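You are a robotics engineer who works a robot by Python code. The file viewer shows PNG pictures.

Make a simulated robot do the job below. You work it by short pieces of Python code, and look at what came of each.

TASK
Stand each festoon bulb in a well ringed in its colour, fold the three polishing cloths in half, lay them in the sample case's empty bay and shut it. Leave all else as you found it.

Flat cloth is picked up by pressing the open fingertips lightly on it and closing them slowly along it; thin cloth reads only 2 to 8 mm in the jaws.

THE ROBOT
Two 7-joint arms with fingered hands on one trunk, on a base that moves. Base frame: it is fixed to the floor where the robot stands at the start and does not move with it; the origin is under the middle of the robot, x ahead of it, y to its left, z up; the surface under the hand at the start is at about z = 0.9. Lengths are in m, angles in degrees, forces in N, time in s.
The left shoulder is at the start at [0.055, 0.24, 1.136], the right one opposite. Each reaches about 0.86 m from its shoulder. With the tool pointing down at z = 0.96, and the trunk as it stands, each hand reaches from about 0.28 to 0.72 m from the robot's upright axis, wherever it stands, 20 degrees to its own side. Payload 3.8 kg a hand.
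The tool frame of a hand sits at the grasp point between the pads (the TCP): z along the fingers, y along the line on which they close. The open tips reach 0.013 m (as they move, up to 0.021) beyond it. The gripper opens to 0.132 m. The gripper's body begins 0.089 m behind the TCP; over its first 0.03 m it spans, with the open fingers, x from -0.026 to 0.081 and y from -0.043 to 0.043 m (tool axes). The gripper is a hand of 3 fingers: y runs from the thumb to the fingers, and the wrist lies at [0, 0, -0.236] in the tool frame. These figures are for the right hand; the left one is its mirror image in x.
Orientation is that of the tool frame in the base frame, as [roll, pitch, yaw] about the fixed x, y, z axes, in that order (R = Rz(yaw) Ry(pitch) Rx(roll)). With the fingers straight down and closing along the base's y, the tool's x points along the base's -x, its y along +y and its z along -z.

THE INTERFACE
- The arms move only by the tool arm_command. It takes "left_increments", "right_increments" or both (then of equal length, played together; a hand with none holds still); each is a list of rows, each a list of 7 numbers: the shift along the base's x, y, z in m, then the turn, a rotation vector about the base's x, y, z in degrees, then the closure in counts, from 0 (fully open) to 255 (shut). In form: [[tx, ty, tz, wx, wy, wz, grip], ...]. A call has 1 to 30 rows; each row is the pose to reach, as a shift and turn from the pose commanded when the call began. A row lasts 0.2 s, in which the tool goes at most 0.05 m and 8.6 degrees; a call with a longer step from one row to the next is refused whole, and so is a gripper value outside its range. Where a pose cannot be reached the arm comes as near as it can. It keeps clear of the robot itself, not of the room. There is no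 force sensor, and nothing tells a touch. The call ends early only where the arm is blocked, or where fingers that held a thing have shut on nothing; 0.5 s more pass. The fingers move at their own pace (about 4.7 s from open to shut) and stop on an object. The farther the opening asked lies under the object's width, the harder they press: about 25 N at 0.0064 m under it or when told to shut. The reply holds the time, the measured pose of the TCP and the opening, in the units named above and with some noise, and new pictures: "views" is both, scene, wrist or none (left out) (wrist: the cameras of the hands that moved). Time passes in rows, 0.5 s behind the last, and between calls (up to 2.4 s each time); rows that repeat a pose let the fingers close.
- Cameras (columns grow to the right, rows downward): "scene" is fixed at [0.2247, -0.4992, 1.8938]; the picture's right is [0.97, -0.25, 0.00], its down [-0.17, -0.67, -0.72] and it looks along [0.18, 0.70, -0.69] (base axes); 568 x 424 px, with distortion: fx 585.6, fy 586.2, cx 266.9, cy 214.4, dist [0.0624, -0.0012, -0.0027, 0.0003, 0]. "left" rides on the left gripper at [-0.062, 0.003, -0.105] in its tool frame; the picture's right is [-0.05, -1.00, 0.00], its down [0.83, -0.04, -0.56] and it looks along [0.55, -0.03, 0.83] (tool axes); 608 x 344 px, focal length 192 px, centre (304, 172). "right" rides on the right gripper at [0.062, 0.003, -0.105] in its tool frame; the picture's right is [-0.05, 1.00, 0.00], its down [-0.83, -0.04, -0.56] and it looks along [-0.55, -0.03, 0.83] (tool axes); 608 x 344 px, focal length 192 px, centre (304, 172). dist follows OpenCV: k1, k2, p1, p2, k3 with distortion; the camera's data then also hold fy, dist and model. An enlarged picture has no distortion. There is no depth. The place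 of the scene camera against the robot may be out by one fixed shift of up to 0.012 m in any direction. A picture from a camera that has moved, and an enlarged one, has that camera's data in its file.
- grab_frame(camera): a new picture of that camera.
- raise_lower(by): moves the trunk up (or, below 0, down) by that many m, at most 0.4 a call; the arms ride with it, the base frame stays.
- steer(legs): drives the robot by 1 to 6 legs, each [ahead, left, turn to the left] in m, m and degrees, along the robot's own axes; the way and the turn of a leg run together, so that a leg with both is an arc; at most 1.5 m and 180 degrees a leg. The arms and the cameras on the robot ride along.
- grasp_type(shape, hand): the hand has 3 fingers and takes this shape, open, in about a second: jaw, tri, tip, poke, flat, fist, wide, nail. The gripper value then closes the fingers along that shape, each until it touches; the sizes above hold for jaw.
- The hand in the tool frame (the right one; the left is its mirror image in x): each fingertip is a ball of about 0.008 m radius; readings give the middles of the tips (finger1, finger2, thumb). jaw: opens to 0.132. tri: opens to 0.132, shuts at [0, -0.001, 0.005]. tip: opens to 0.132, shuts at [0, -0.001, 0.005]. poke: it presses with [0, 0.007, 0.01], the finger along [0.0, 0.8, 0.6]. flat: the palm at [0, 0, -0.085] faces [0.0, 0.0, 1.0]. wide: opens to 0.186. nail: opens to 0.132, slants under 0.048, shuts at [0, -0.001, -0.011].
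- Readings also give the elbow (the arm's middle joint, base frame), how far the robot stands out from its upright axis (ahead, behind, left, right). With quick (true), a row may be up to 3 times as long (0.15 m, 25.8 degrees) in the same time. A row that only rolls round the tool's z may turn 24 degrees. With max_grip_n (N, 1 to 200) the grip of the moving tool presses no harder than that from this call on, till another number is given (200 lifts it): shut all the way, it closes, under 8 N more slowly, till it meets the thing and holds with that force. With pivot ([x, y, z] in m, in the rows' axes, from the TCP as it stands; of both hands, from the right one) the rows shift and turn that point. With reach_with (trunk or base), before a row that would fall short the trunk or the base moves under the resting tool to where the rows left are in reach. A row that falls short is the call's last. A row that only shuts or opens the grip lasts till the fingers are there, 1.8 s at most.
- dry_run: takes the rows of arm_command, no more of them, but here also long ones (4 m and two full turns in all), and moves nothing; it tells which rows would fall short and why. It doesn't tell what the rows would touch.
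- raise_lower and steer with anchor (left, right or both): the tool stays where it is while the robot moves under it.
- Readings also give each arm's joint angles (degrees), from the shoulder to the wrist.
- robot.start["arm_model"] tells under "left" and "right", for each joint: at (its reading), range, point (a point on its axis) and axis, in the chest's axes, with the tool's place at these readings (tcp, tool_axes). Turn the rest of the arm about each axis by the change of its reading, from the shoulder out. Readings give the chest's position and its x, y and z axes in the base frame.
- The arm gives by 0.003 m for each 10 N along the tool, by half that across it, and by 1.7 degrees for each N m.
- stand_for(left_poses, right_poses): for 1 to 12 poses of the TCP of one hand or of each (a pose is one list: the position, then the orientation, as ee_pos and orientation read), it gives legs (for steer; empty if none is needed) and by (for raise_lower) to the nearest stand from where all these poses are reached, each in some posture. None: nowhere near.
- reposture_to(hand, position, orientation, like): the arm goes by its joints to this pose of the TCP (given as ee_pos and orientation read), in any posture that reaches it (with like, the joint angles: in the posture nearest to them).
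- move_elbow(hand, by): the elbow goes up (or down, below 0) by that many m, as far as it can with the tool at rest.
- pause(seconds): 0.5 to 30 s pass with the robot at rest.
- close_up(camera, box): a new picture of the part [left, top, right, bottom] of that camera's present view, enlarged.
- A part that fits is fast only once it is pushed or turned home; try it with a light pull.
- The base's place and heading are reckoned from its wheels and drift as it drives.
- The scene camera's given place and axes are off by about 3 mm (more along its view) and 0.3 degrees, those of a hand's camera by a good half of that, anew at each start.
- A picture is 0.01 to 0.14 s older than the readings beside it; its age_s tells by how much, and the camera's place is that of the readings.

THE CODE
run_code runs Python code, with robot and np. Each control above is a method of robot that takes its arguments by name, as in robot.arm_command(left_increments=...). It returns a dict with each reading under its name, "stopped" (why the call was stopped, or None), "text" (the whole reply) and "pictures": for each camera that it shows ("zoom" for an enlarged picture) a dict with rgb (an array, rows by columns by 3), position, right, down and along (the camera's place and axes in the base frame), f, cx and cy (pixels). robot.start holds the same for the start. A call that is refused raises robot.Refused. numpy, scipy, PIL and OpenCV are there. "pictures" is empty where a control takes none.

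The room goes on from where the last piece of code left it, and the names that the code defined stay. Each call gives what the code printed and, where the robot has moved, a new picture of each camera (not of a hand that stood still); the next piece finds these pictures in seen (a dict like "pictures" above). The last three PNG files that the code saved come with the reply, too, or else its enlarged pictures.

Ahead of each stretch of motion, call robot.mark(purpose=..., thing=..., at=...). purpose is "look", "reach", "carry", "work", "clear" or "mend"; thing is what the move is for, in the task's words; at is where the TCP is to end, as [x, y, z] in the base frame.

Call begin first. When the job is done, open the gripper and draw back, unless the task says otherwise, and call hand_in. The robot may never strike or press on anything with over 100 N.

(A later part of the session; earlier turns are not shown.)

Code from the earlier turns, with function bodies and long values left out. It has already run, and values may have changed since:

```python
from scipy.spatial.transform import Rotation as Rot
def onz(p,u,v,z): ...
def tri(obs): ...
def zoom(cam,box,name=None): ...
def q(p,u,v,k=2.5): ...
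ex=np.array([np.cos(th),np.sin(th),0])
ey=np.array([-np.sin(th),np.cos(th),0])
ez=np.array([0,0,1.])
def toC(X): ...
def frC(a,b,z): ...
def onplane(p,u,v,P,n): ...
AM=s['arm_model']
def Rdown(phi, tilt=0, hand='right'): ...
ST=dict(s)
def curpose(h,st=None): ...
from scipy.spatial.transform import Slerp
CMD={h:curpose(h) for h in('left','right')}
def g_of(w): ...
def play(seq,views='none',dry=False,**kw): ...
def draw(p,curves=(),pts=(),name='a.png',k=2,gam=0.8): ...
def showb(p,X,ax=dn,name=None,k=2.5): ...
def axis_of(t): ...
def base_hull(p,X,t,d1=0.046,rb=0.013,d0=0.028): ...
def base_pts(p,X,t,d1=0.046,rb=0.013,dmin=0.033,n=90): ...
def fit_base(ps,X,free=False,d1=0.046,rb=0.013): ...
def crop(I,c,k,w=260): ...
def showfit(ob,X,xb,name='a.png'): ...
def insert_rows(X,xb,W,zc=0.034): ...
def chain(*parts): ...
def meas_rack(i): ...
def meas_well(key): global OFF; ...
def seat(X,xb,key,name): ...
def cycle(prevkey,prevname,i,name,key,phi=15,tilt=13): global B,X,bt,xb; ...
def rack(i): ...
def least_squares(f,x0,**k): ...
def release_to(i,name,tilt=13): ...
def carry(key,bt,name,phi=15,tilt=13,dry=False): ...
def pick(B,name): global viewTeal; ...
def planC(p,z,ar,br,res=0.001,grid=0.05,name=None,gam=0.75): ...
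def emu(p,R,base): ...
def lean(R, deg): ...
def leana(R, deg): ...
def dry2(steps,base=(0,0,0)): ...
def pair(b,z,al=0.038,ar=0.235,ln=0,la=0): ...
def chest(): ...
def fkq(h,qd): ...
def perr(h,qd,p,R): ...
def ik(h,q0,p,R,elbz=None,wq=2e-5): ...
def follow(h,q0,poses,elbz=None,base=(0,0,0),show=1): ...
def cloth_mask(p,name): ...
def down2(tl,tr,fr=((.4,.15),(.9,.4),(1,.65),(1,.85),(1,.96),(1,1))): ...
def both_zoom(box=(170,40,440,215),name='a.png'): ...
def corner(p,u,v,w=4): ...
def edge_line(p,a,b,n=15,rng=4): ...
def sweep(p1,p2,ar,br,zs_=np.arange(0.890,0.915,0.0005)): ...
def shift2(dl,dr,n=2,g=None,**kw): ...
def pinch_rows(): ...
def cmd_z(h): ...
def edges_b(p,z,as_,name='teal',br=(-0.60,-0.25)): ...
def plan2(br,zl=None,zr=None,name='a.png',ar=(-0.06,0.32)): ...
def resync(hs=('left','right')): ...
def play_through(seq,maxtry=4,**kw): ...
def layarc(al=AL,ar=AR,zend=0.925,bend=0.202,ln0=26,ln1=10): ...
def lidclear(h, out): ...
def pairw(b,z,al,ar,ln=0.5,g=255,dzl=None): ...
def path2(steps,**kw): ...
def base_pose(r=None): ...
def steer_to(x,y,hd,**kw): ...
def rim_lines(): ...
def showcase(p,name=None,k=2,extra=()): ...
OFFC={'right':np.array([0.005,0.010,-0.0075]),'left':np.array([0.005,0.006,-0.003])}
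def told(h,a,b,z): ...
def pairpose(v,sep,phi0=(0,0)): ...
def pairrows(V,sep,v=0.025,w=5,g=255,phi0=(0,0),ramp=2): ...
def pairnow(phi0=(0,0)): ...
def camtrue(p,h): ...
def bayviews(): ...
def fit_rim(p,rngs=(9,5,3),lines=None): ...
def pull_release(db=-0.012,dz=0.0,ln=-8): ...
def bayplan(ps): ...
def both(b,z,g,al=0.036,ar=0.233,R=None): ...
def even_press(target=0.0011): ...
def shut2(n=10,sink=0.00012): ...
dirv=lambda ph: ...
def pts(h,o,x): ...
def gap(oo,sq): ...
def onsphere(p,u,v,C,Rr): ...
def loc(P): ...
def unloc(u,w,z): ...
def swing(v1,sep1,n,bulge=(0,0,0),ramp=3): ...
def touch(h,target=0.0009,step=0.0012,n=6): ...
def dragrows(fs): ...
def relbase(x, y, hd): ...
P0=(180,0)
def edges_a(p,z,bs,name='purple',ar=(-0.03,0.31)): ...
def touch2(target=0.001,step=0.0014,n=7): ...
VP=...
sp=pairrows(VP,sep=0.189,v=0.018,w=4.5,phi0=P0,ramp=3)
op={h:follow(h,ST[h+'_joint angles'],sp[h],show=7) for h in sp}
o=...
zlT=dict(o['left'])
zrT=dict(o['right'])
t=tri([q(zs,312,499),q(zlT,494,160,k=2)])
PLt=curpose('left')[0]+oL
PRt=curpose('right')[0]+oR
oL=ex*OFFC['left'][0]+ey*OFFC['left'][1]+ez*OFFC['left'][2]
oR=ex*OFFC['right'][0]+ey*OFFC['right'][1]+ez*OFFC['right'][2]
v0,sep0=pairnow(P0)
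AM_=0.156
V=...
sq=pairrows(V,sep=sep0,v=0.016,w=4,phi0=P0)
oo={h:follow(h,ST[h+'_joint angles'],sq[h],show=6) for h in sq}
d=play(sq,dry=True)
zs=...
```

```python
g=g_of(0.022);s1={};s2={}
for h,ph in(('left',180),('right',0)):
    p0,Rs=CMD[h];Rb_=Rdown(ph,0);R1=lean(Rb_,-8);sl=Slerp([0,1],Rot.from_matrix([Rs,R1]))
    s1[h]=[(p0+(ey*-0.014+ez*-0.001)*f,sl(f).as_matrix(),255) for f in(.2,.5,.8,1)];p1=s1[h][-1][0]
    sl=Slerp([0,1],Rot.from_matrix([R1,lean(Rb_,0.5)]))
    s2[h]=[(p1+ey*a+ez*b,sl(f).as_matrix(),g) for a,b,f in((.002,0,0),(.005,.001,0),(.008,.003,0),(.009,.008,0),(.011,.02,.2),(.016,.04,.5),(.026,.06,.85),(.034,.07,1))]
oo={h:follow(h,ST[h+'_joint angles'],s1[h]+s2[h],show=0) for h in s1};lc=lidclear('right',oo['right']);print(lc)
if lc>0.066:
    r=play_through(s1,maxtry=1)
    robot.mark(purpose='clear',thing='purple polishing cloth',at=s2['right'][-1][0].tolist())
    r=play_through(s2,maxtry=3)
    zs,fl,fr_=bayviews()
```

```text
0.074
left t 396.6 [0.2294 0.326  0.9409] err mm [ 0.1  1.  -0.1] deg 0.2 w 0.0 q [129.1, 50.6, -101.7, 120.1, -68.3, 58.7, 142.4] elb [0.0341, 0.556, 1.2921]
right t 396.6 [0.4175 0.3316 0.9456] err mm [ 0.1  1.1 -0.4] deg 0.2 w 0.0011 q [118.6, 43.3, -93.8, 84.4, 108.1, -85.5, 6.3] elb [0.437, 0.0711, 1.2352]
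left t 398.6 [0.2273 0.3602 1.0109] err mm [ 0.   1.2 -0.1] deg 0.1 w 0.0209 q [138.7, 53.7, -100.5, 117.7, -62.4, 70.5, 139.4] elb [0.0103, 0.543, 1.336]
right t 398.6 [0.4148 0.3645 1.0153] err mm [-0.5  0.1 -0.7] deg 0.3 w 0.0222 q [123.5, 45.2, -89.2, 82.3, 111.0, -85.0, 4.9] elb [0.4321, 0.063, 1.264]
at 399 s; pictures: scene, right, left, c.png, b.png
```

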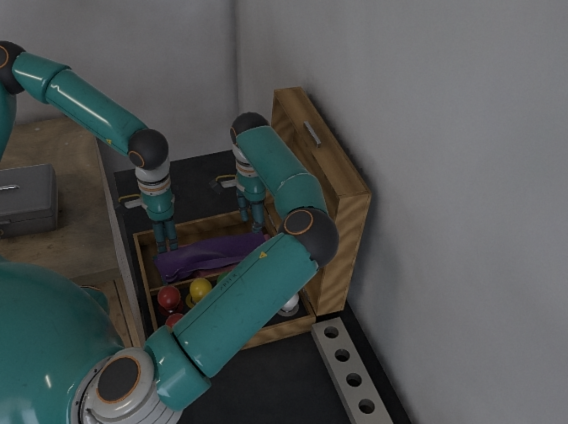

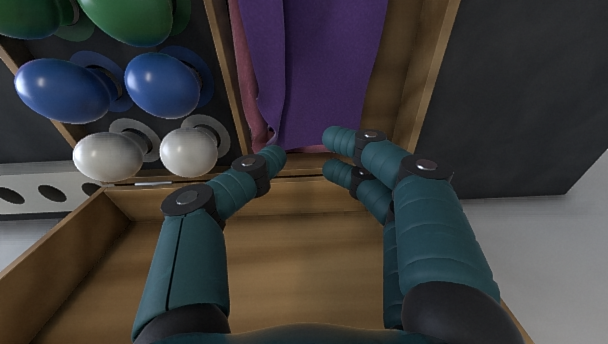

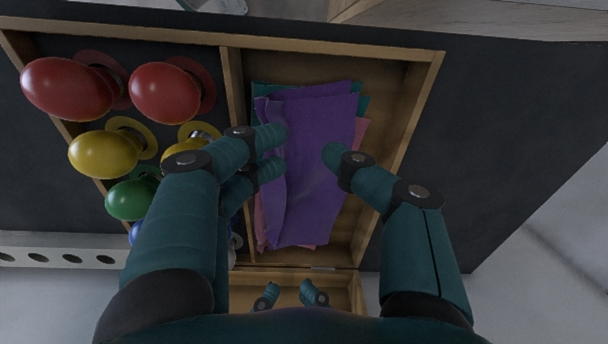

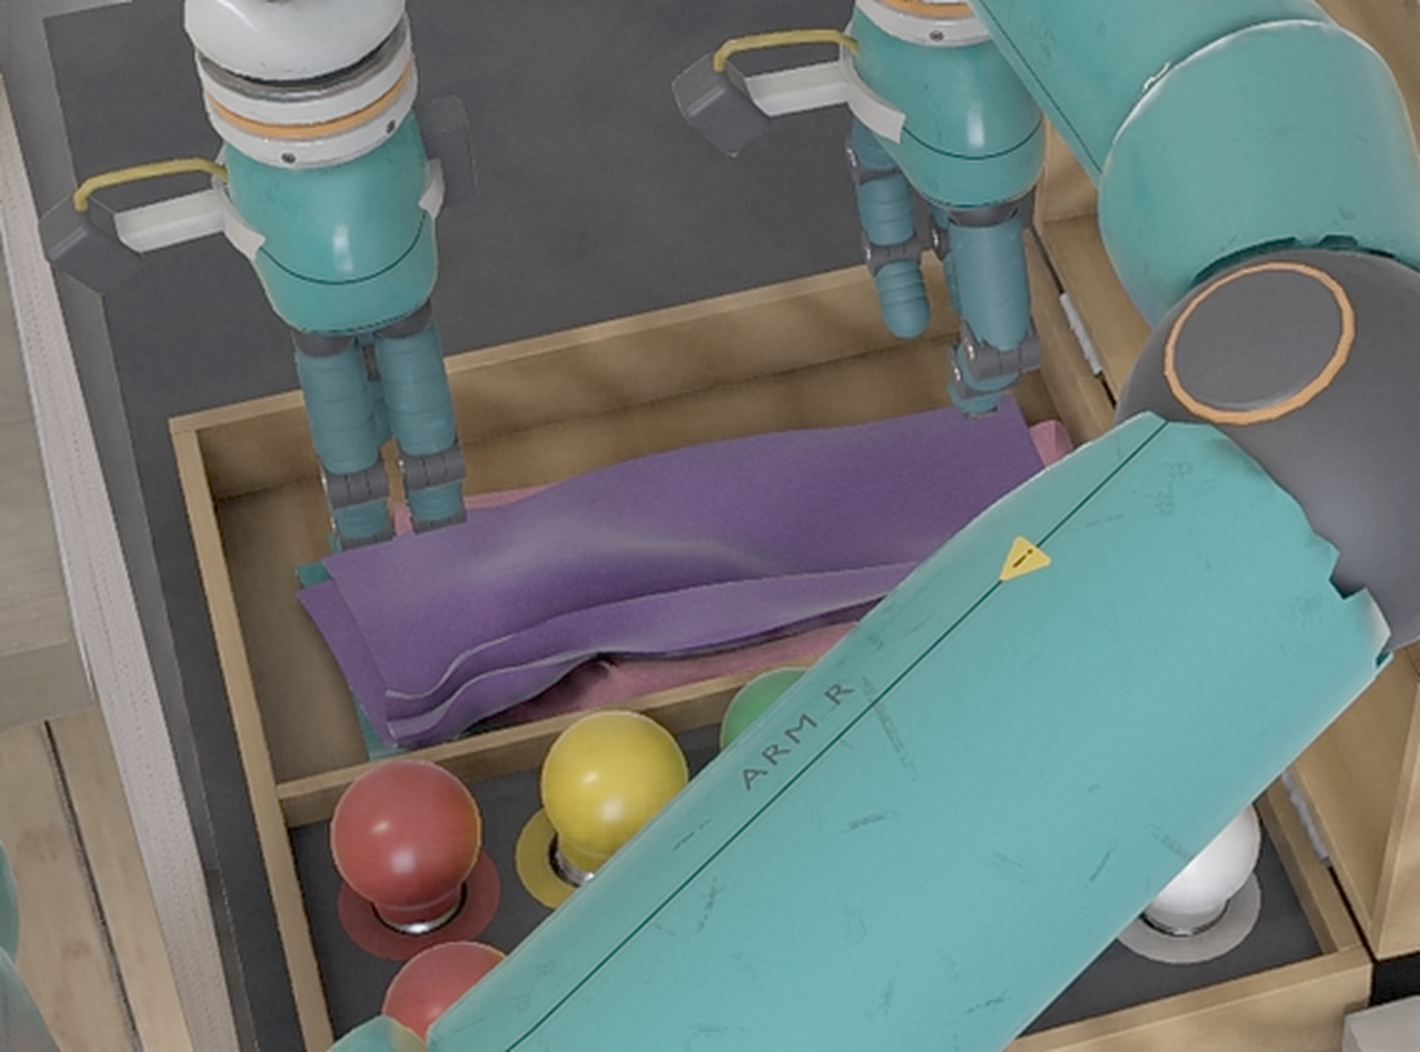

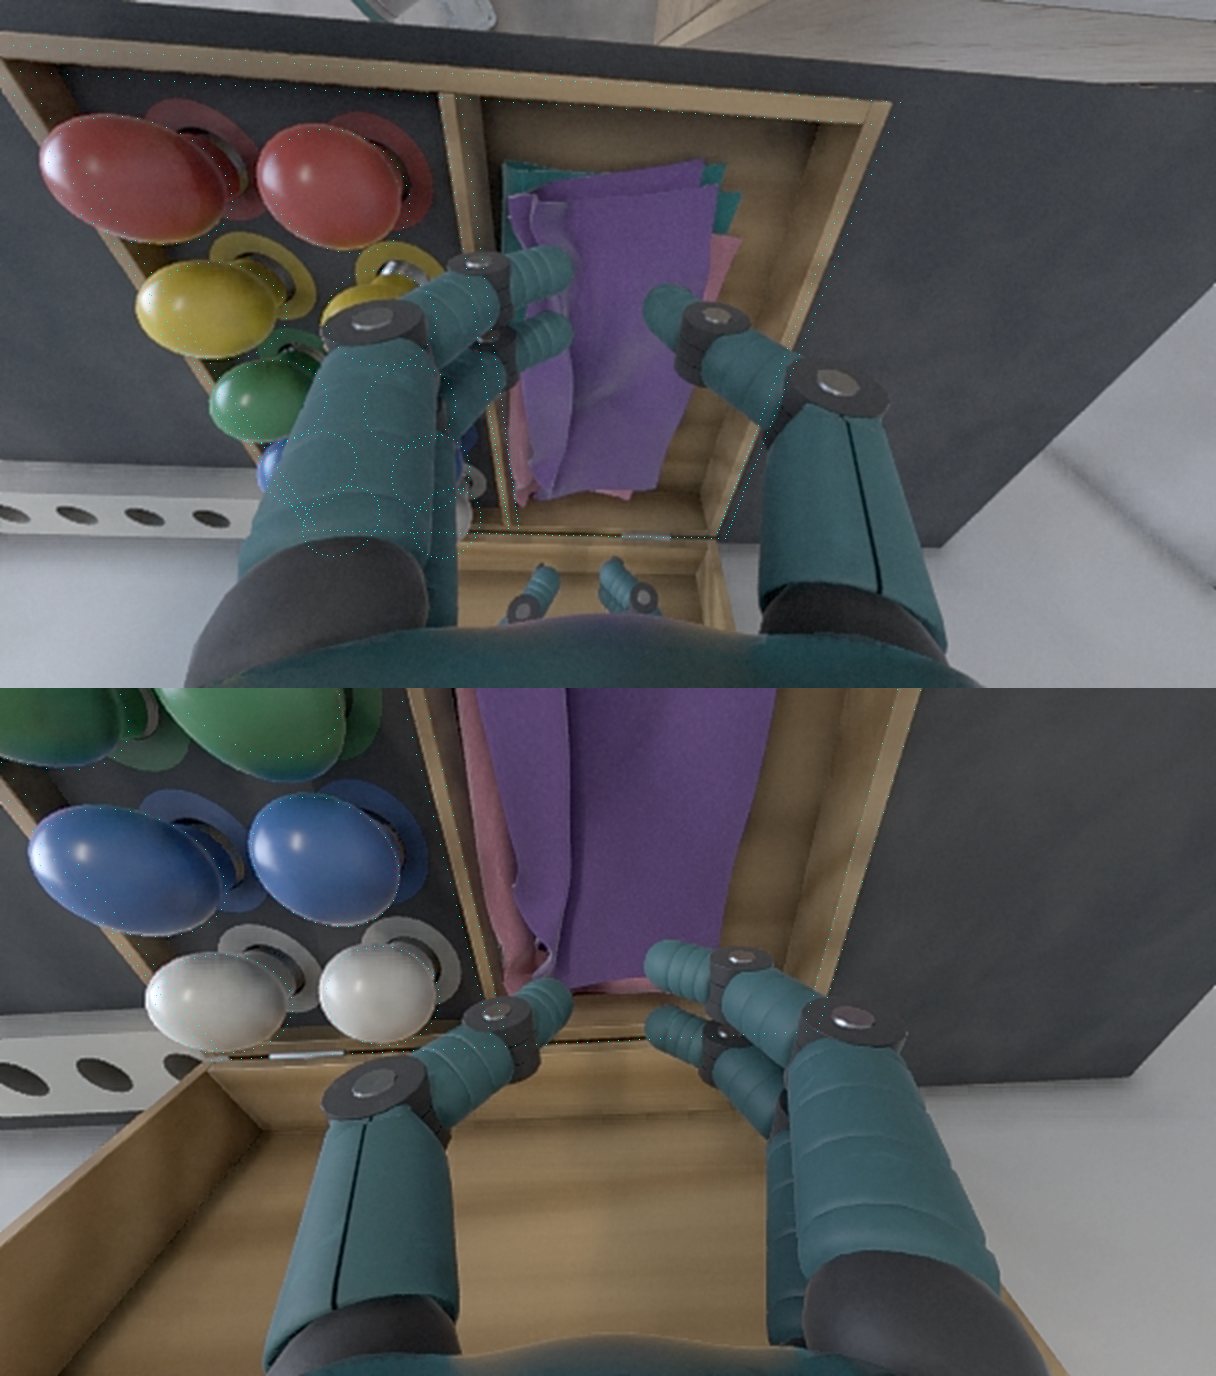

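```python
z3=zoom('left',[215,60,405,270]);draw(z3,name='a.png',k=2.5,gam=.55)
z4=zoom('right',[210,0,420,170]);draw(z4,name='b.png',k=2,gam=.55)
z2=zoom('scene',[140,225,240,300]);draw(z2,name='c.png',k=2,gam=.55)
z4T=dict(z4);z4T['position']=np.array(z4['position'])+oR
z3T=dict(z3);z3T['position']=np.array(z3['position'])+oL
for nm,p in(('L',z3T),('R',z4T),('S',z2)):
    print(nm,[tuple(float(x) for x in e) if e else None for e in edges_b(p,0.92,[0.04,0.06,0.09,0.12,0.15,0.18,0.21,0.24,0.27],name='purple',br=(0.15,0.34))])
```

```text
L [(0.04, 0.2012, 0.2802), (0.06, 0.1794, 0.2818), (0.09, 0.2104, 0.284), (0.12, 0.2104, 0.2558), (0.15, 0.1872, 0.2768), (0.18, 0.1776, 0.2878), (0.21, 0.1798, 0.2812), (0.24, 0.1818, 0.2788), (0.27, 0.185, 0.2728)]
R [None, None, None, None, None, (0.18, 0.1836, 0.2948), (0.21, 0.1856, 0.2904), (0.24, 0.1836, 0.286), (0.27, 0.1946, 0.2462)]
S [(0.04, 0.2034, 0.2754), (0.06, 0.1846, 0.2752), (0.09, 0.195, 0.282), (0.12, 0.2046, 0.2832), (0.15, 0.197, 0.2874), (0.18, 0.1978, 0.2868), (0.21, 0.1996, 0.2824), None, None]
at 399 s; pictures: a.png, b.png, c.png
```

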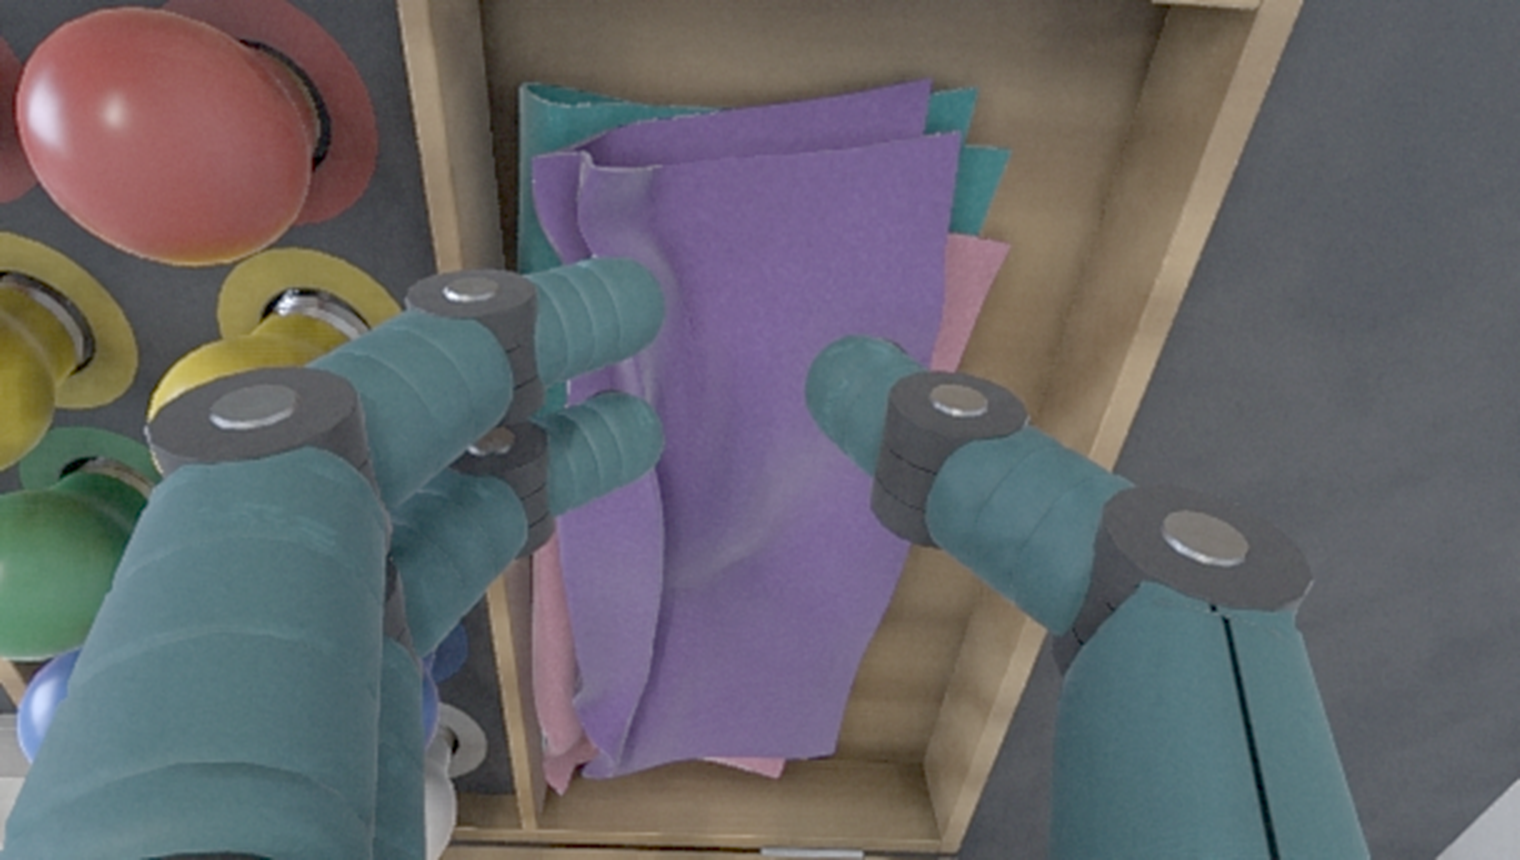

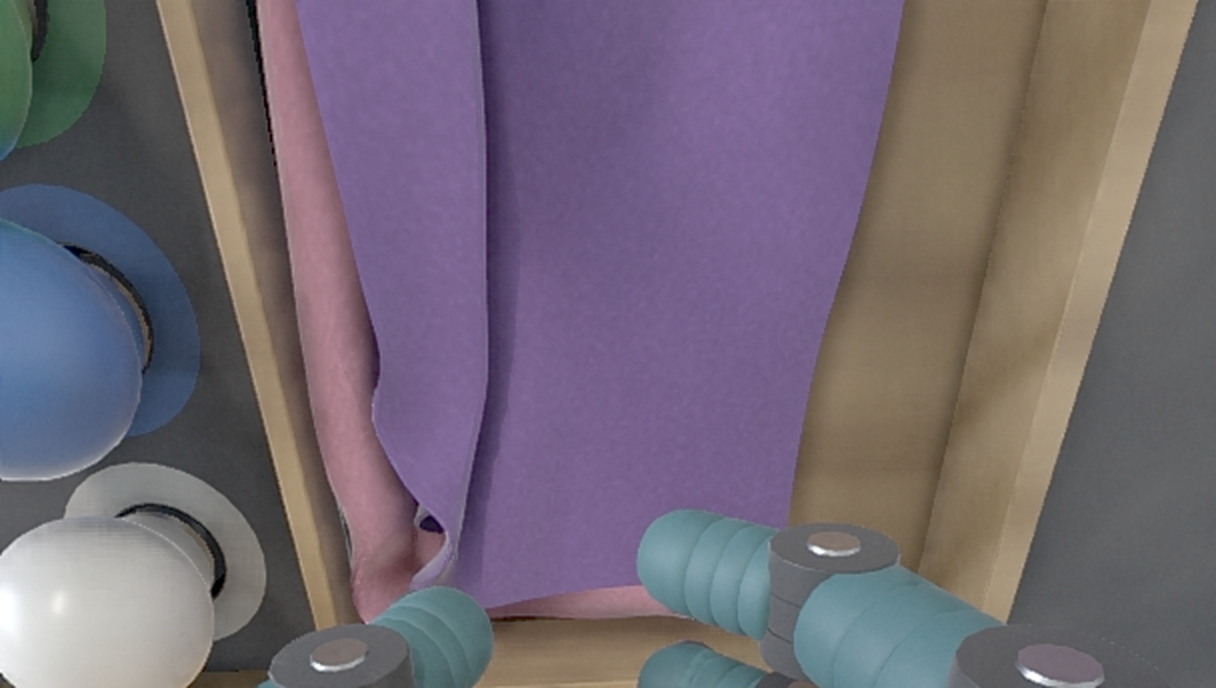

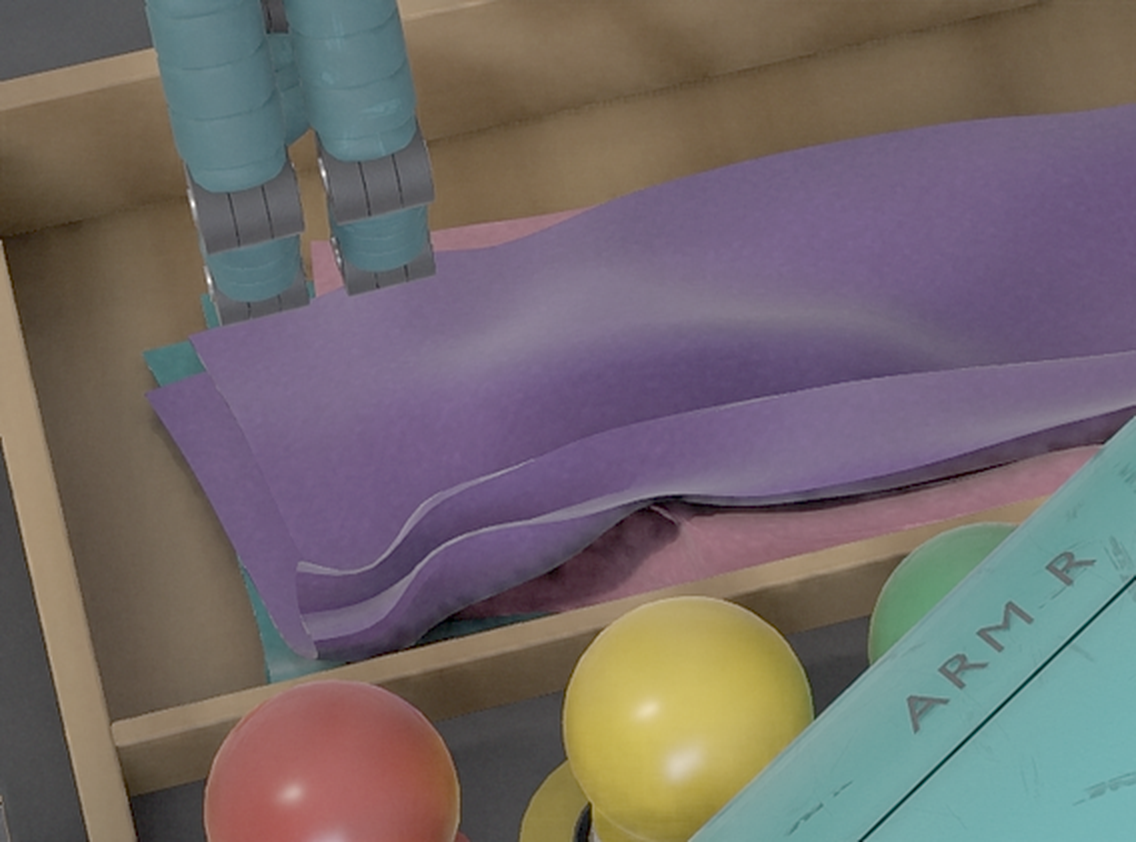

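```python
zh=zoom('scene',[285,105,345,160]);draw(zh,name='a.png',k=2,gam=.7)
zl_=zoom('scene',[250,70,400,330]);draw(zl_,name='c.png',k=2.5,gam=.6)
print(zh['rgb'].shape,zl_['rgb'].shape)
```

```text
(421, 568, 3) (421, 568, 3)
at 399 s; pictures: a.png, c.png
```

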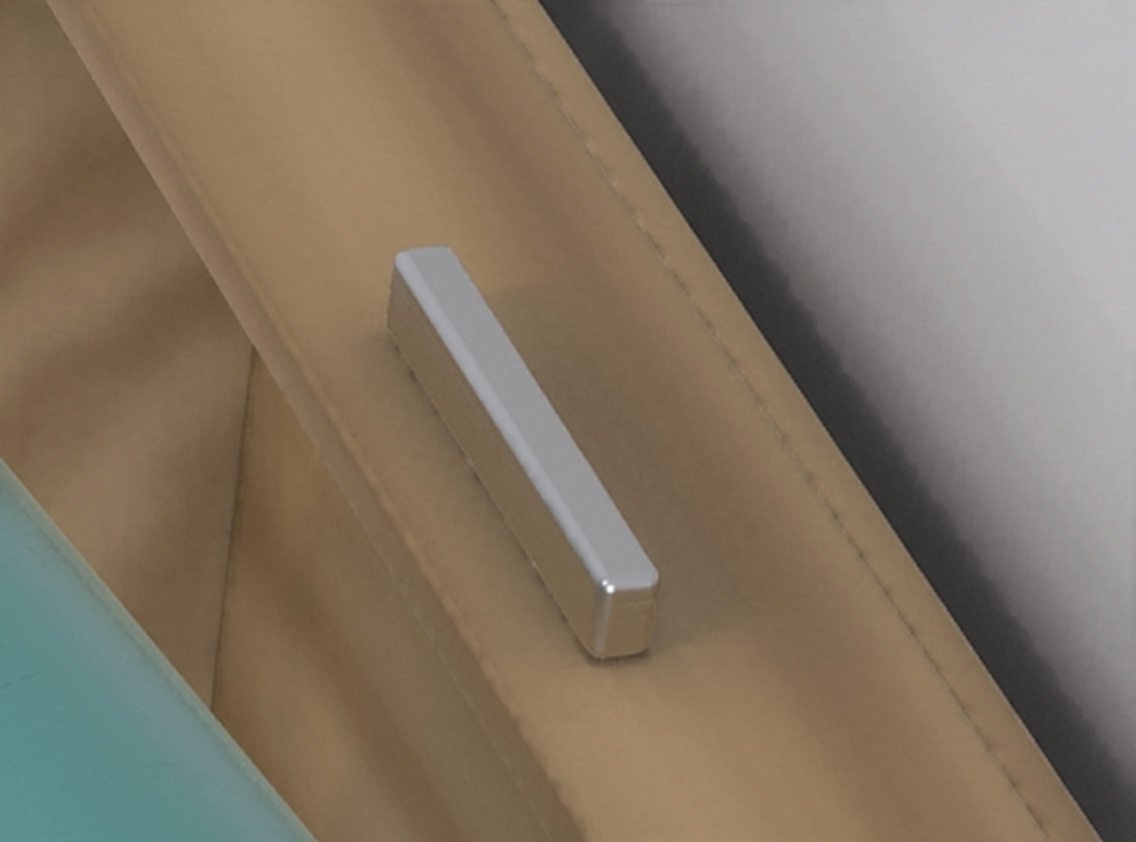

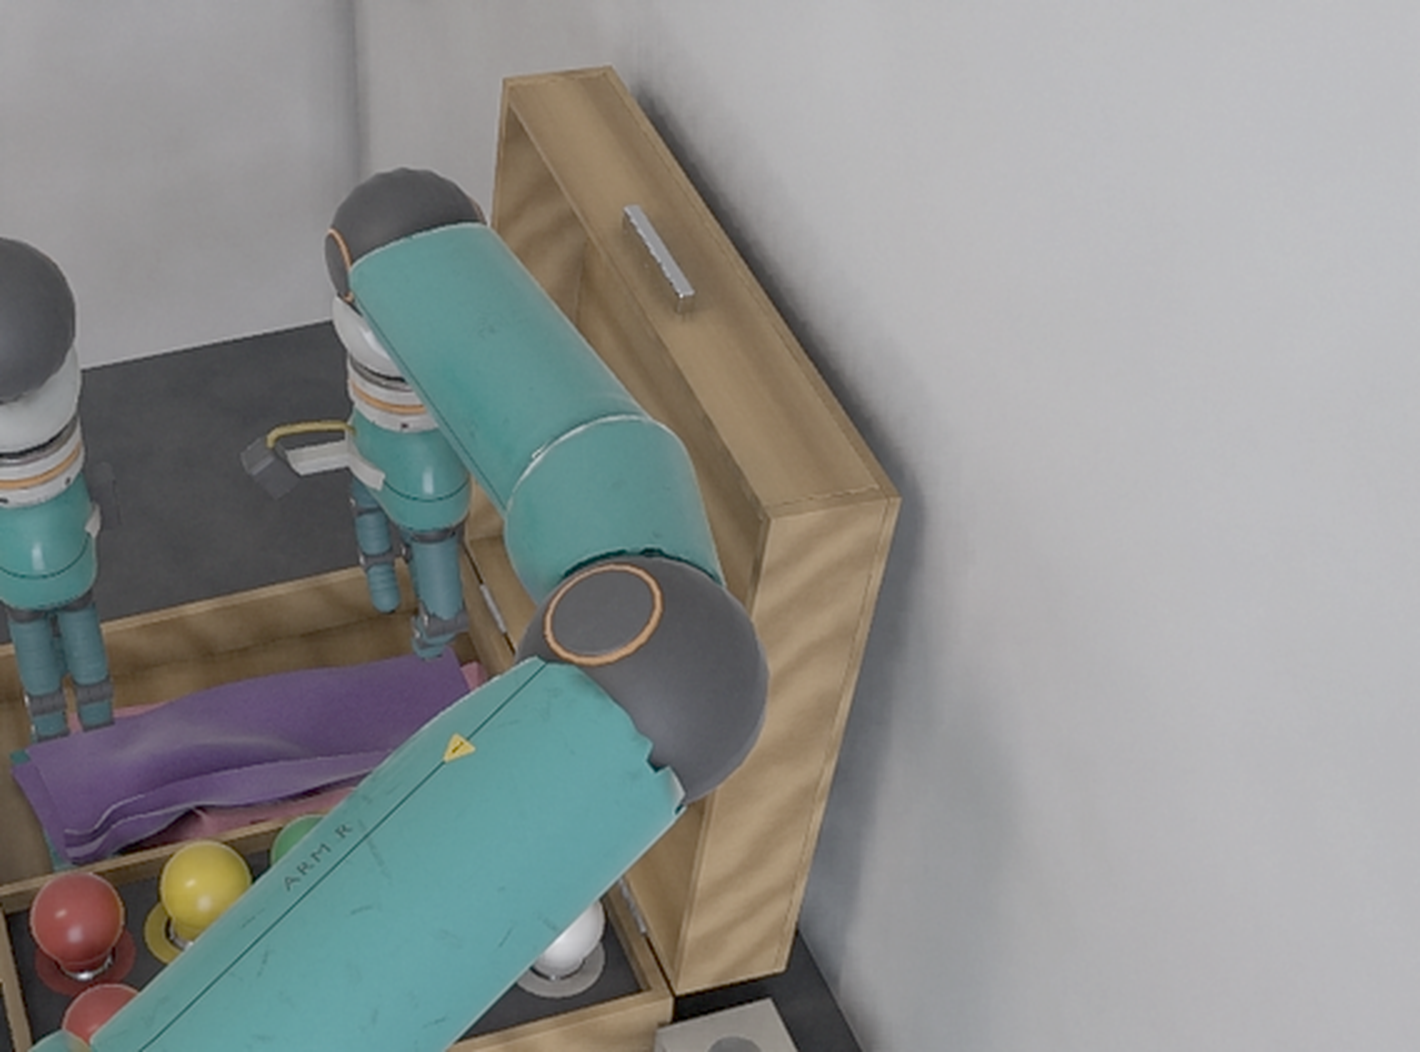

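```python
near={'rim top':(768,518),'outer top':(901,497),'rim bottom':(676,993),'outer bottom':(785,970),'case corner':(671,995)}
far={'rim top':(504,79),'outer top':(611,67)}
N={k:toC(onplane(*q(zl_,*v),frC(0,0,0),ey)) for k,v in near.items()};F_={k:toC(onplane(*q(zl_,*v),frC(0,0.3395,0),ey)) for k,v in far.items()}
for k,v in N.items():print('near',k,v.round(4))
for k,v in F_.items():print('far',k,v.round(4))
d=N['rim top']-N['rim bottom'];print('len',np.linalg.norm(d),'ang',np.degrees(np.arctan2(d[2],-d[0])),'depth',np.linalg.norm(N['outer top']-N['rim top']))
d2=N['outer top']-N['outer bottom'];print('len',np.linalg.norm(d2),'ang',np.degrees(np.arctan2(d2[2],-d2[0])))
al=np.radians(93);nrm=-np.cos(al)*ex+np.sin(al)*ez
Pt=frC(*((N['rim top']+F_['rim top'])/2))
for nm,uv in[('base near front',(597,660)),('base near back',(650,654)),('base far front',(388,328))]:print(nm,toC(onplane(*q(zh,*uv,k=2),Pt,nrm)).round(4))
for hgt in(0.012,0.014,0.016):print(hgt,[toC(onplane(*q(zh,*uv,k=2),Pt+nrm*hgt,nrm)).round(4) for uv in[(604,590),(659,582),(396,254),(450,247)]])
print('table back edge',[toC(onz(*q(zl_,*uv),0.8955)).round(4) for uv in[(798,930),(862,1048)]])
print('hinges',[toC(onz(*q(zl_,*uv),0.9405)).round(4) for uv in[(484,586),(505,630),(622,882),(645,930)]])
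```

```text
near rim top [0.332  0.     1.2482]
near outer top [ 0.3912 -0.      1.2432]
near rim bottom [ 0.3118 -0.      0.9389]
near outer bottom [0.3702 0.     0.9334]
near case corner [ 0.3092 -0.      0.9383]
far rim top [0.3335 0.3395 1.249 ]
far outer top [0.3905 0.3395 1.245 ]
len 0.3100265715739619 ang 93.73187924138503 depth 0.05943726026424326
len 0.3105071138619105 ang 93.88069332186774
base near front [0.3464 0.1351 1.2479]
base near back [0.3529 0.1346 1.2476]
base far front [0.3463 0.2045 1.2479]
0.012 [array([0.3456, 0.1327, 1.26  ]), array([0.3524, 0.1326, 1.2596]), array([0.3462, 0.2028, 1.2599]), array([0.3531, 0.2026, 1.2596])]
0.014 [array([0.3445, 0.1302, 1.262 ]), array([0.3513, 0.1301, 1.2617]), array([0.345 , 0.2001, 1.262 ]), array([0.352 , 0.1999, 1.2616])]
0.016 [array([0.3434, 0.1277, 1.2641]), array([0.3501, 0.1276, 1.2637]), array([0.3439, 0.1974, 1.264 ]), array([0.3508, 0.1972, 1.2637])]
table back edge [array([0.4014, 0.0468, 0.8955]), array([ 0.4023, -0.0313,  0.8955])]
hinges [array([0.3108, 0.2997, 0.9405]), array([0.311 , 0.2621, 0.9405]), array([0.3104, 0.0719, 0.9405]), array([0.3106, 0.0396, 0.9405])]
at 399 s; pictures: none, as the robot has not moved
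```

```python
HA,HZ=0.3105,0.9395;TH0=93.8
def un(thd): t=np.radians(thd);return -np.cos(t)*ex+np.sin(t)*ez,np.sin(t)*ex+np.cos(t)*ez
def lidpt(thd,r,n,b): u,nn=un(thd);return frC(HA,b,HZ)+u*r+nn*n
LN,GM=33,19
def lidR(thd,ln=None,gm=None):
    ln=LN if ln is None else ln;gm=GM if gm is None else gm
    u,nn=un(thd);R=np.c_[np.cross(nn,-u),nn,-u]
    R=Rot.from_rotvec(nn*ln,degrees=True).as_matrix()@R
    return Rot.from_rotvec(-ey*gm,degrees=True).as_matrix()@R
R_=lidR(TH0);u,nn=un(TH0);print('wrist dir',[round(float(-R_[:,2]@v),3) for v in(u,nn,ey)],'tips r,n,b',[[round(float((R_@np.array(t))@v),4) for v in(u,nn,ey)] for t in[(0,-0.011,0.004),(-0.012,0.010,0.005),(0.012,0.010,0.005)]])
TIPM=np.array([-0.006,-0.0005,0.0045])
def lidpose(thd,dr=0,dn=0,b=0.17):
    R=lidR(thd);return lidpt(thd,0.3102+0.008+dr,0.019+dn,b)-R@TIPM-oR,R
ths=np.linspace(TH0,0,13);poses=[lidpose(t) for t in ths]
print([toC(p-R[:,2]*0.236).round(3) for p,R in poses[::6]])
b0=base_pose()
def lidbox_dist(S,thd):
    u,nn=un(thd);D=S-frC(HA,0,HZ);L=np.c_[D@u,D@nn,D@ey];return np.linalg.norm(np.maximum(0,np.maximum(-L,L-np.array([0.31,0.06,0.3395]))),axis=1).min()
def evalbase(B,show=False,q0=None,elb=None):
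    rb=relbase(*B);q0=np.array([135,30,-90,50,110,-70,90.]) if q0 is None else q0
    out=follow('right',q0,poses,base=rb,show=2 if show else 0)
    err=max(o_[2] for o_ in out);rg=np.array(AM['right']['range']);mg=min(np.min(np.minimum(o_[0]-rg[:,0],rg[:,1]-o_[0])) for o_ in out)
    cl=9;bd=9
    for (qq,P,e),t in zip(out,ths):
        S=np.r_[P[1]+(P[3]-P[1])*np.linspace(0,1,10)[:,None],P[3]+(P[5]-P[3])*np.linspace(0,1,10)[:,None]]
        cl=min(cl,lidbox_dist(S,t));bd=min(bd,np.linalg.norm(S[12:,:2]-np.array(B[:2]),axis=1).min())
    return round(err,4),round(mg,1),round(cl,3),round(bd,3),round(min(o_[0][3] for o_ in out))
for x in(-0.10,-0.06,-0.03):
  for y in(-0.18,-0.12,-0.06):
    for hd in(40,55,70):
        print((x,y,hd),evalbase((x,y,hd)))
```

```text
wrist dir [0.793, -0.273, -0.545] tips r,n,b [[-0.0068, -0.0093, 0.0022], [-0.0069, 0.0129, -0.0073], [0.0055, 0.0087, 0.0128]]
[array([0.294, 0.033, 1.46 ]), array([-0.077,  0.033,  1.287]), array([-0.205,  0.033,  0.898])]
(-0.1, -0.18, 40) (np.float64(0.052), np.float64(0.0), np.float64(0.156), np.float64(0.261), 11)
(-0.1, -0.18, 55) (np.float64(0.015), np.float64(0.4), np.float64(0.148), np.float64(0.311), 11)
(-0.1, -0.18, 70) (np.float64(0.0), np.float64(0.0), np.float64(0.156), np.float64(0.331), 45)
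(-0.1, -0.12, 40) (np.float64(0.0239), np.float64(0.0), np.float64(0.156), np.float64(0.247), 11)
(-0.1, -0.12, 55) (np.float64(0.0), np.float64(0.0), np.float64(0.163), np.float64(0.278), 38)
(-0.1, -0.12, 70) (np.float64(0.0), np.float64(0.0), np.float64(0.157), np.float64(0.285), 63)
(-0.1, -0.06, 40) (np.float64(0.011), np.float64(0.0), np.float64(0.169), np.float64(0.228), 21)
(-0.1, -0.06, 55) (np.float64(0.0), np.float64(0.0), np.float64(0.17), np.float64(0.228), 59)
(-0.1, -0.06, 70) (np.float64(0.0231), np.float64(0.0), np.float64(0.149), np.float64(0.238), 76)
(-0.06, -0.18, 40) (np.float64(0.0381), np.float64(0.0), np.float64(0.131), np.float64(0.248), 11)
(-0.06, -0.18, 55) (np.float64(0.0015), np.float64(2.1), np.float64(0.155), np.float64(0.281), 11)
(-0.06, -0.18, 70) (np.float64(0.0), np.float64(0.0), np.float64(0.158), np.float64(0.312), 56)
(-0.06, -0.12, 40) (np.float64(0.0129), np.float64(0.0), np.float64(0.137), np.float64(0.226), 11)
(-0.06, -0.12, 55) (np.float64(0.0), np.float64(0.0), np.float64(0.165), np.float64(0.257), 52)
(-0.06, -0.12, 70) (np.float64(0.0), np.float64(0.0), np.float64(0.16), np.float64(0.277), 72)
(-0.06, -0.06, 40) (np.float64(0.0259), np.float64(0.0), np.float64(0.156), np.float64(0.212), 44)
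(-0.06, -0.06, 55) (np.float64(0.0128), np.float64(0.0), np.float64(0.174), np.float64(0.218), 69)
(-0.06, -0.06, 70) (np.float64(0.014), np.float64(0.0), np.float64(0.152), np.float64(0.225), 84)
(-0.03, -0.18, 40) (np.float64(0.0285), np.float64(0.0), np.float64(0.122), np.float64(0.227), 11)
(-0.03, -0.18, 55) (np.float64(0.0), np.float64(0.0), np.float64(0.143), np.float64(0.268), 34)
(-0.03, -0.18, 70) (np.float64(0.0), np.float64(0.0), np.float64(0.158), np.float64(0.299), 63)
(-0.03, -0.12, 40) (np.float64(0.0254), np.float64(0.0), np.float64(0.124), np.float64(0.209), 18)
(-0.03, -0.12, 55) (np.float64(0.011), np.float64(0.0), np.float64(0.155), np.float64(0.251), 60)
(-0.03, -0.12, 70) (np.float64(0.0), np.float64(0.0), np.float64(0.162), np.float64(0.266), 78)
(-0.03, -0.06, 40) (np.float64(0.0372), np.float64(0.0), np.float64(0.147), np.float64(0.197), 54)
(-0.03, -0.06, 55) (np.float64(0.0234), np.float64(0.0), np.float64(0.168), np.float64(0.214), 75)
(-0.03, -0.06, 70) (np.float64(0.0066), np.float64(0.0), np.float64(0.156), np.float64(0.218), 89)
at 399 s; pictures: none, as the robot has not moved
```

```python
for B in[(-0.07,-0.13,62),(-0.07,-0.15,70)]:
    print(B,evalbase(B,show=True))
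print(ST['right_joint angles'],ST['left_joint angles'])
```

```text
r 0 [0.52 0.32 1.27] [138.  67. -93.  58. 106. -78.  74.] elb [ 0.42 -0.08  1.33] err 0.0
r 2 [0.43 0.31 1.27] [145.  70. -96.  87.  90. -77.  97.] elb [ 0.41 -0.1   1.35] err 0.0
r 4 [0.35 0.31 1.24] [150.  63. -99. 106.  76. -83. 116.] elb [ 0.38 -0.08  1.37] err 0.0
r 6 [0.27 0.3  1.19] [ 150.   48. -104.  116.   66.  -94.  133.] elb [ 0.32 -0.02  1.38] err 0.0
r 8 [0.21 0.3  1.13] [ 147.   27. -110.  117.   61. -107.  146.] elb [0.24 0.06 1.36] err 0.0
r 10 [0.17 0.3  1.05] [ 142.    5. -121.  109.   62. -115.  155.] elb [0.14 0.11 1.29] err 0.0
r 12 [0.16 0.3  0.96] [ 133.  -18. -140.   93.   68. -115.  158.] elb [0.06 0.12 1.18] err 0.0
(-0.07, -0.13, 62) (np.float64(0.0), np.float64(0.0), np.float64(0.164), np.float64(0.277), 58)
r 0 [0.52 0.32 1.27] [140.  77. -94.  63. 103. -80.  77.] elb [ 0.43 -0.08  1.33] err 0.0
r 2 [0.43 0.31 1.27] [146.  78. -97.  90.  87. -81.  98.] elb [ 0.43 -0.09  1.34] err 0.0
r 4 [0.35 0.31 1.24] [ 149.   70. -100.  109.   74.  -88.  116.] elb [ 0.4  -0.06  1.36] err 0.0
r 6 [0.27 0.3  1.19] [ 148.   55. -104.  119.   65. -100.  133.] elb [0.34 0.   1.37] err 0.0
r 8 [0.21 0.3  1.13] [ 143.   35. -110.  119.   60. -112.  146.] elb [0.26 0.08 1.34] err 0.0
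r 10 [0.17 0.3  1.05] [ 141.   10. -125.  111.   65. -115.  158.] elb [0.14 0.12 1.29] err 0.0
r 12 [0.16 0.3  0.96] [ 131.  -13. -143.   95.   71. -115.  160.] elb [0.05 0.12 1.19] err 0.0
(-0.07, -0.15, 70) (np.float64(0.0), np.float64(0.0), np.float64(0.159), np.float64(0.3), 63)
[123.5, 45.2, -89.2, 82.3, 111.0, -85.0, 4.9] [138.7, 53.7, -100.5, 117.7, -62.4, 70.5, 139.4]
at 399 s; pictures: none, as the robot has not moved
```

```python
def gam_for(ln):
    d=0.012*np.sin(np.radians(ln))+0.001*np.cos(np.radians(ln));return np.degrees(np.arcsin(d/0.0225))
ths=np.linspace(TH0,0,9)
def eval2(B,ln,e0,e1,show=False):
    global LN,GM
    LN,GM=ln,gam_for(ln);poses=[lidpose(t) for t in ths];rb=relbase(*B);qq=np.array([135,60,-90,60,100,-70,80.]);out=[]
    Rb=Rot.from_euler('z',rb[2],degrees=True).as_matrix();rg=np.array(AM['right']['range']);cl=bd=9;mg=99;er=0
    for i,(x,t) in enumerate(zip(poses,ths)):
        qq,P,e=ik('right',qq,*emu(*x,rb),elbz=e0+(e1-e0)*(i/8)**1.5);P=P@Rb.T+[rb[0],rb[1],0]
        S=np.r_[P[1]+(P[3]-P[1])*np.linspace(0,1,10)[:,None],P[3]+(P[5]-P[3])*np.linspace(0,1,10)[:,None]]
        cl=min(cl,lidbox_dist(S,t));bd=min(bd,np.linalg.norm(S[9:,:2]-np.array(B[:2]),axis=1).min());mg=min(mg,np.min(np.minimum(qq-rg[:,0],rg[:,1]-qq)));er=max(er,e)
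        if show:print(round(t),qq.round(0),toC(P[3]).round(2),round(e,4))
    return round(float(er),4),round(float(mg),1),round(float(cl),3),round(float(bd),3)
res=[]
for ln in(33,45):
  for B in[(-0.08,-0.12,55),(-0.08,-0.14,62),(-0.08,-0.17,70),(-0.05,-0.17,62),(-0.11,-0.12,62),(-0.06,-0.2,75)]:
    for e0,e1 in((1.3,1.15),(1.28,1.05),(1.25,0.98)):
        print(ln,B,e0,e1,eval2(B,ln,e0,e1))
```

```text
33 (-0.08, -0.12, 55) 1.3 1.15 (0.0026, 0.0, 0.111, 0.266)
33 (-0.08, -0.12, 55) 1.28 1.05 (0.0049, 0.0, 0.108, 0.265)
33 (-0.08, -0.12, 55) 1.25 0.98 (0.0069, 0.0, 0.103, 0.264)
33 (-0.08, -0.14, 62) 1.3 1.15 (0.0027, 0.0, 0.112, 0.286)
33 (-0.08, -0.14, 62) 1.28 1.05 (0.0048, 0.0, 0.105, 0.285)
33 (-0.08, -0.14, 62) 1.25 0.98 (0.0067, 0.0, 0.103, 0.284)
33 (-0.08, -0.17, 70) 1.3 1.15 (0.0028, 0.0, 0.112, 0.314)
33 (-0.08, -0.17, 70) 1.28 1.05 (0.0048, 0.0, 0.105, 0.313)
33 (-0.08, -0.17, 70) 1.25 0.98 (0.0065, 0.0, 0.103, 0.312)
33 (-0.05, -0.17, 62) 1.3 1.15 (0.0022, 0.0, 0.112, 0.285)
33 (-0.05, -0.17, 62) 1.28 1.05 (0.0042, 0.0, 0.106, 0.284)
33 (-0.05, -0.17, 62) 1.25 0.98 (0.006, 0.0, 0.104, 0.283)
33 (-0.11, -0.12, 62) 1.3 1.15 (0.0031, 0.0, 0.111, 0.289)
33 (-0.11, -0.12, 62) 1.28 1.05 (0.0054, 0.0, 0.108, 0.289)
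33 (-0.11, -0.12, 62) 1.25 0.98 (0.0076, 0.0, 0.102, 0.289)
33 (-0.06, -0.2, 75) 1.3 1.15 (0.0026, 0.0, 0.113, 0.327)
33 (-0.06, -0.2, 75) 1.28 1.05 (0.0044, 0.0, 0.106, 0.326)
33 (-0.06, -0.2, 75) 1.25 0.98 (0.006, 0.0, 0.101, 0.325)
45 (-0.08, -0.12, 55) 1.3 1.15 (0.0032, 0.0, 0.097, 0.256)
45 (-0.08, -0.12, 55) 1.28 1.05 (0.0062, 0.0, 0.09, 0.257)
45 (-0.08, -0.12, 55) 1.25 0.98 (0.011, 0.0, 0.075, 0.256)
45 (-0.08, -0.14, 62) 1.3 1.15 (0.0029, 0.0, 0.1, 0.275)
45 (-0.08, -0.14, 62) 1.28 1.05 (0.0068, 0.0, 0.092, 0.276)
45 (-0.08, -0.14, 62) 1.25 0.98 (0.0111, 0.0, 0.087, 0.276)
45 (-0.08, -0.17, 70) 1.3 1.15 (0.0031, 0.0, 0.102, 0.303)
45 (-0.08, -0.17, 70) 1.28 1.05 (0.007, 0.0, 0.09, 0.304)
45 (-0.08, -0.17, 70) 1.25 0.98 (0.0109, 0.0, 0.087, 0.304)
45 (-0.05, -0.17, 62) 1.3 1.15 (0.0026, 0.0, 0.099, 0.291)
45 (-0.05, -0.17, 62) 1.28 1.05 (0.0057, 0.0, 0.092, 0.291)
45 (-0.05, -0.17, 62) 1.25 0.98 (0.0098, 0.0, 0.086, 0.291)
45 (-0.11, -0.12, 62) 1.3 1.15 (0.0034, 0.0, 0.098, 0.268)
45 (-0.11, -0.12, 62) 1.28 1.05 (0.0071, 0.0, 0.091, 0.268)
45 (-0.11, -0.12, 62) 1.25 0.98 (0.0121, 0.0, 0.074, 0.268)
45 (-0.06, -0.2, 75) 1.3 1.15 (0.0031, 0.0, 0.102, 0.326)
45 (-0.06, -0.2, 75) 1.28 1.05 (0.0065, 0.0, 0.09, 0.327)
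45 (-0.06, -0.2, 75) 1.25 0.98 (0.0098, 0.0, 0.087, 0.328)
at 399 s; pictures: none, as the robot has not moved
```

```python
B=(-0.08,-0.14,62)
print(eval2(B,33,1.28,1.05,show=True))
def swivel(B,pose,n=60,h='right'):
    rb=relbase(*B);rg=np.array(AM[h]['range']);rng=np.random.default_rng(0);S=[]
    Rb=Rot.from_euler('z',rb[2],degrees=True).as_matrix()
    for k in range(n):
        q0=rg[:,0]+(rg[:,1]-rg[:,0])*rng.uniform(.1,.9,7);qq,P,e=ik(h,q0,*emu(*pose,rb))
        if e<1e-3:S.append((qq,P@Rb.T+[rb[0],rb[1],0],np.min(np.minimum(qq-rg[:,0],rg[:,1]-qq))))
    S.sort(key=lambda s:(np.sign(s[0][5]),s[1][3][2]))
    for qq,P,m in S[::2]:print(qq.round(0),toC(P[3]).round(2),round(m))
LN,GM=33,gam_for(33)
swivel(B,lidpose(0),50);print();swivel(B,lidpose(TH0),50)
```

```text
94 [121.  61. -54.  52.  81. -92.  72.] [ 0.22 -0.19  1.28] 0.0
82 [118.  63. -52.  77.  72. -95.  87.] [ 0.23 -0.21  1.27] 0.0
70 [ 115.   59.  -48.   94.   59. -104.   96.] [ 0.22 -0.18  1.25] 0.0
59 [ 112.   50.  -48.  106.   46. -115.  101.] [ 0.21 -0.14  1.23] 0.0
47 [ 121.   47.  -70.  114.   46. -115.  115.] [ 0.18 -0.13  1.26] 0.0031
35 [ 132.   37.  -93.  117.   48. -115.  131.] [ 0.12 -0.09  1.3 ] 0.0048
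23 [ 139.   19. -112.  113.   54. -115.  146.] [ 0.02 -0.05  1.3 ] 0.0038
12 [ 139.   -0. -126.  104.   60. -115.  155.] [-0.07 -0.02  1.26] 0.0039
0 [ 131.  -17. -142.   90.   65. -115.  157.] [-0.13 -0.02  1.18] 0.0038
(0.0048, 0.0, 0.105, 0.285)
[  29.  -14.  -41.   92. -106.  -70.   65.] [-0.11 -0.24  0.83] 9
[  25.  -17.  -38.   92. -110.  -65.   67.] [-0.13 -0.25  0.84] 6
[  22.  -21.  -35.   91. -116.  -60.   69.] [-0.16 -0.26  0.84] 2
[  20.  -23.  -34.   91. -119.  -58.   71.] [-0.17 -0.26  0.84] 0
[  20.  -23.  -34.   91. -119.  -58.   71.] [-0.17 -0.26  0.84] 0
[ 44.  -1. -56.  93. -87. -91.  63.] [-0.02 -0.2   0.84] 22
[ 49.   3. -61.  93. -81. -98.  64.] [ 0.   -0.18  0.86] 17
[  53.    5.  -65.   93.  -76. -103.   65.] [ 0.02 -0.17  0.87] 12
[  64.    9.  -75.   93.  -64. -115.   69.] [ 0.05 -0.13  0.91] 0
[  64.    9.  -75.   93.  -64. -115.   69.] [ 0.05 -0.13  0.91] 0
[  64.    9.  -75.   93.  -64. -115.   69.] [ 0.05 -0.13  0.91] 0
[  64.    9.  -75.   93.  -64. -115.   69.] [ 0.05 -0.13  0.91] 0
[  26.  -16.  -39.   92.   71.   66. -114.] [-0.13 -0.25  0.83] 7
[  24.  -19.  -37.   92.   67.   63. -112.] [-0.15 -0.25  0.84] 4
[  21.  -23.  -34.   91.   61.   58. -109.] [-0.17 -0.26  0.84] 0
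[  20.  -23.  -34.   91.   61.   58. -109.] [-0.17 -0.26  0.84] 0
[  20.  -23.  -34.   91.   61.   58. -109.] [-0.17 -0.26  0.84] 0
[  20.  -23.  -34.   91.   61.   58. -109.] [-0.17 -0.26  0.84] 0
[  57.    7.  -68.   93.  108.  107. -114.] [ 0.03 -0.15  0.88] 8
[ 132.  -16. -141.   92. -115.  115.  -23.] [-0.12 -0.02  1.18] 0
[ 133.  -17. -142.   92. -114.  113.  -23.] [-0.13 -0.02  1.18] 2

[ 111.   36.   14.   51.   14. -113.   52.] [ 0.17 -0.1   1.22] 2
[ 111.   40.    5.   51.   25. -112.   57.] [ 0.18 -0.11  1.22] 3
[ 111.   47.  -10.   51.   42. -108.   63.] [ 0.2  -0.14  1.23] 7
[ 111.   48.  -14.   51.   46. -107.   64.] [ 0.2  -0.14  1.24] 8
[ 113.   53.  -25.   51.   57. -103.   68.] [ 0.21 -0.16  1.25] 12
[ 127.   17.   68.   52.  -50. -105.   25.] [ 0.08 -0.06  1.27] 10
[125.  63. -64.  52.  87. -88.  72.] [ 0.22 -0.2   1.29] 27
[129.  64. -73.  52.  93. -85.  72.] [ 0.21 -0.21  1.3 ] 30
[134.  65. -85.  52. 102. -80.  72.] [ 0.21 -0.22  1.32] 35
[ 111.   36.   13.   51. -164.  113. -127.] [ 0.17 -0.1   1.22] 0
[ 113.   52.  -23.   51. -125.  104. -113.] [ 0.21 -0.16  1.24] 11
[ 113.   53.  -25.   51. -123.  103. -112.] [ 0.21 -0.16  1.25] 12
[ 120.   61.  -52.   52. -101.   93. -108.] [ 0.22 -0.19  1.28] 22
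[ 124.   62.  -61.   52.  -95.   89. -108.] [ 0.22 -0.2   1.29] 26
[ 130.   64.  -76.   52.  -84.   84. -108.] [ 0.21 -0.21  1.31] 31
[ 133.   65.  -83.   52.  -79.   81. -108.] [ 0.21 -0.22  1.32] 34
[ 138.   65.  -95.   52.  -72.   77. -109.] [ 0.2  -0.22  1.33] 32
[ 146.   17.  114.   52.   85.   83. -162.] [ 0.04 -0.09  1.35] 10
at 399 s; pictures: none, as the robot has not moved
```

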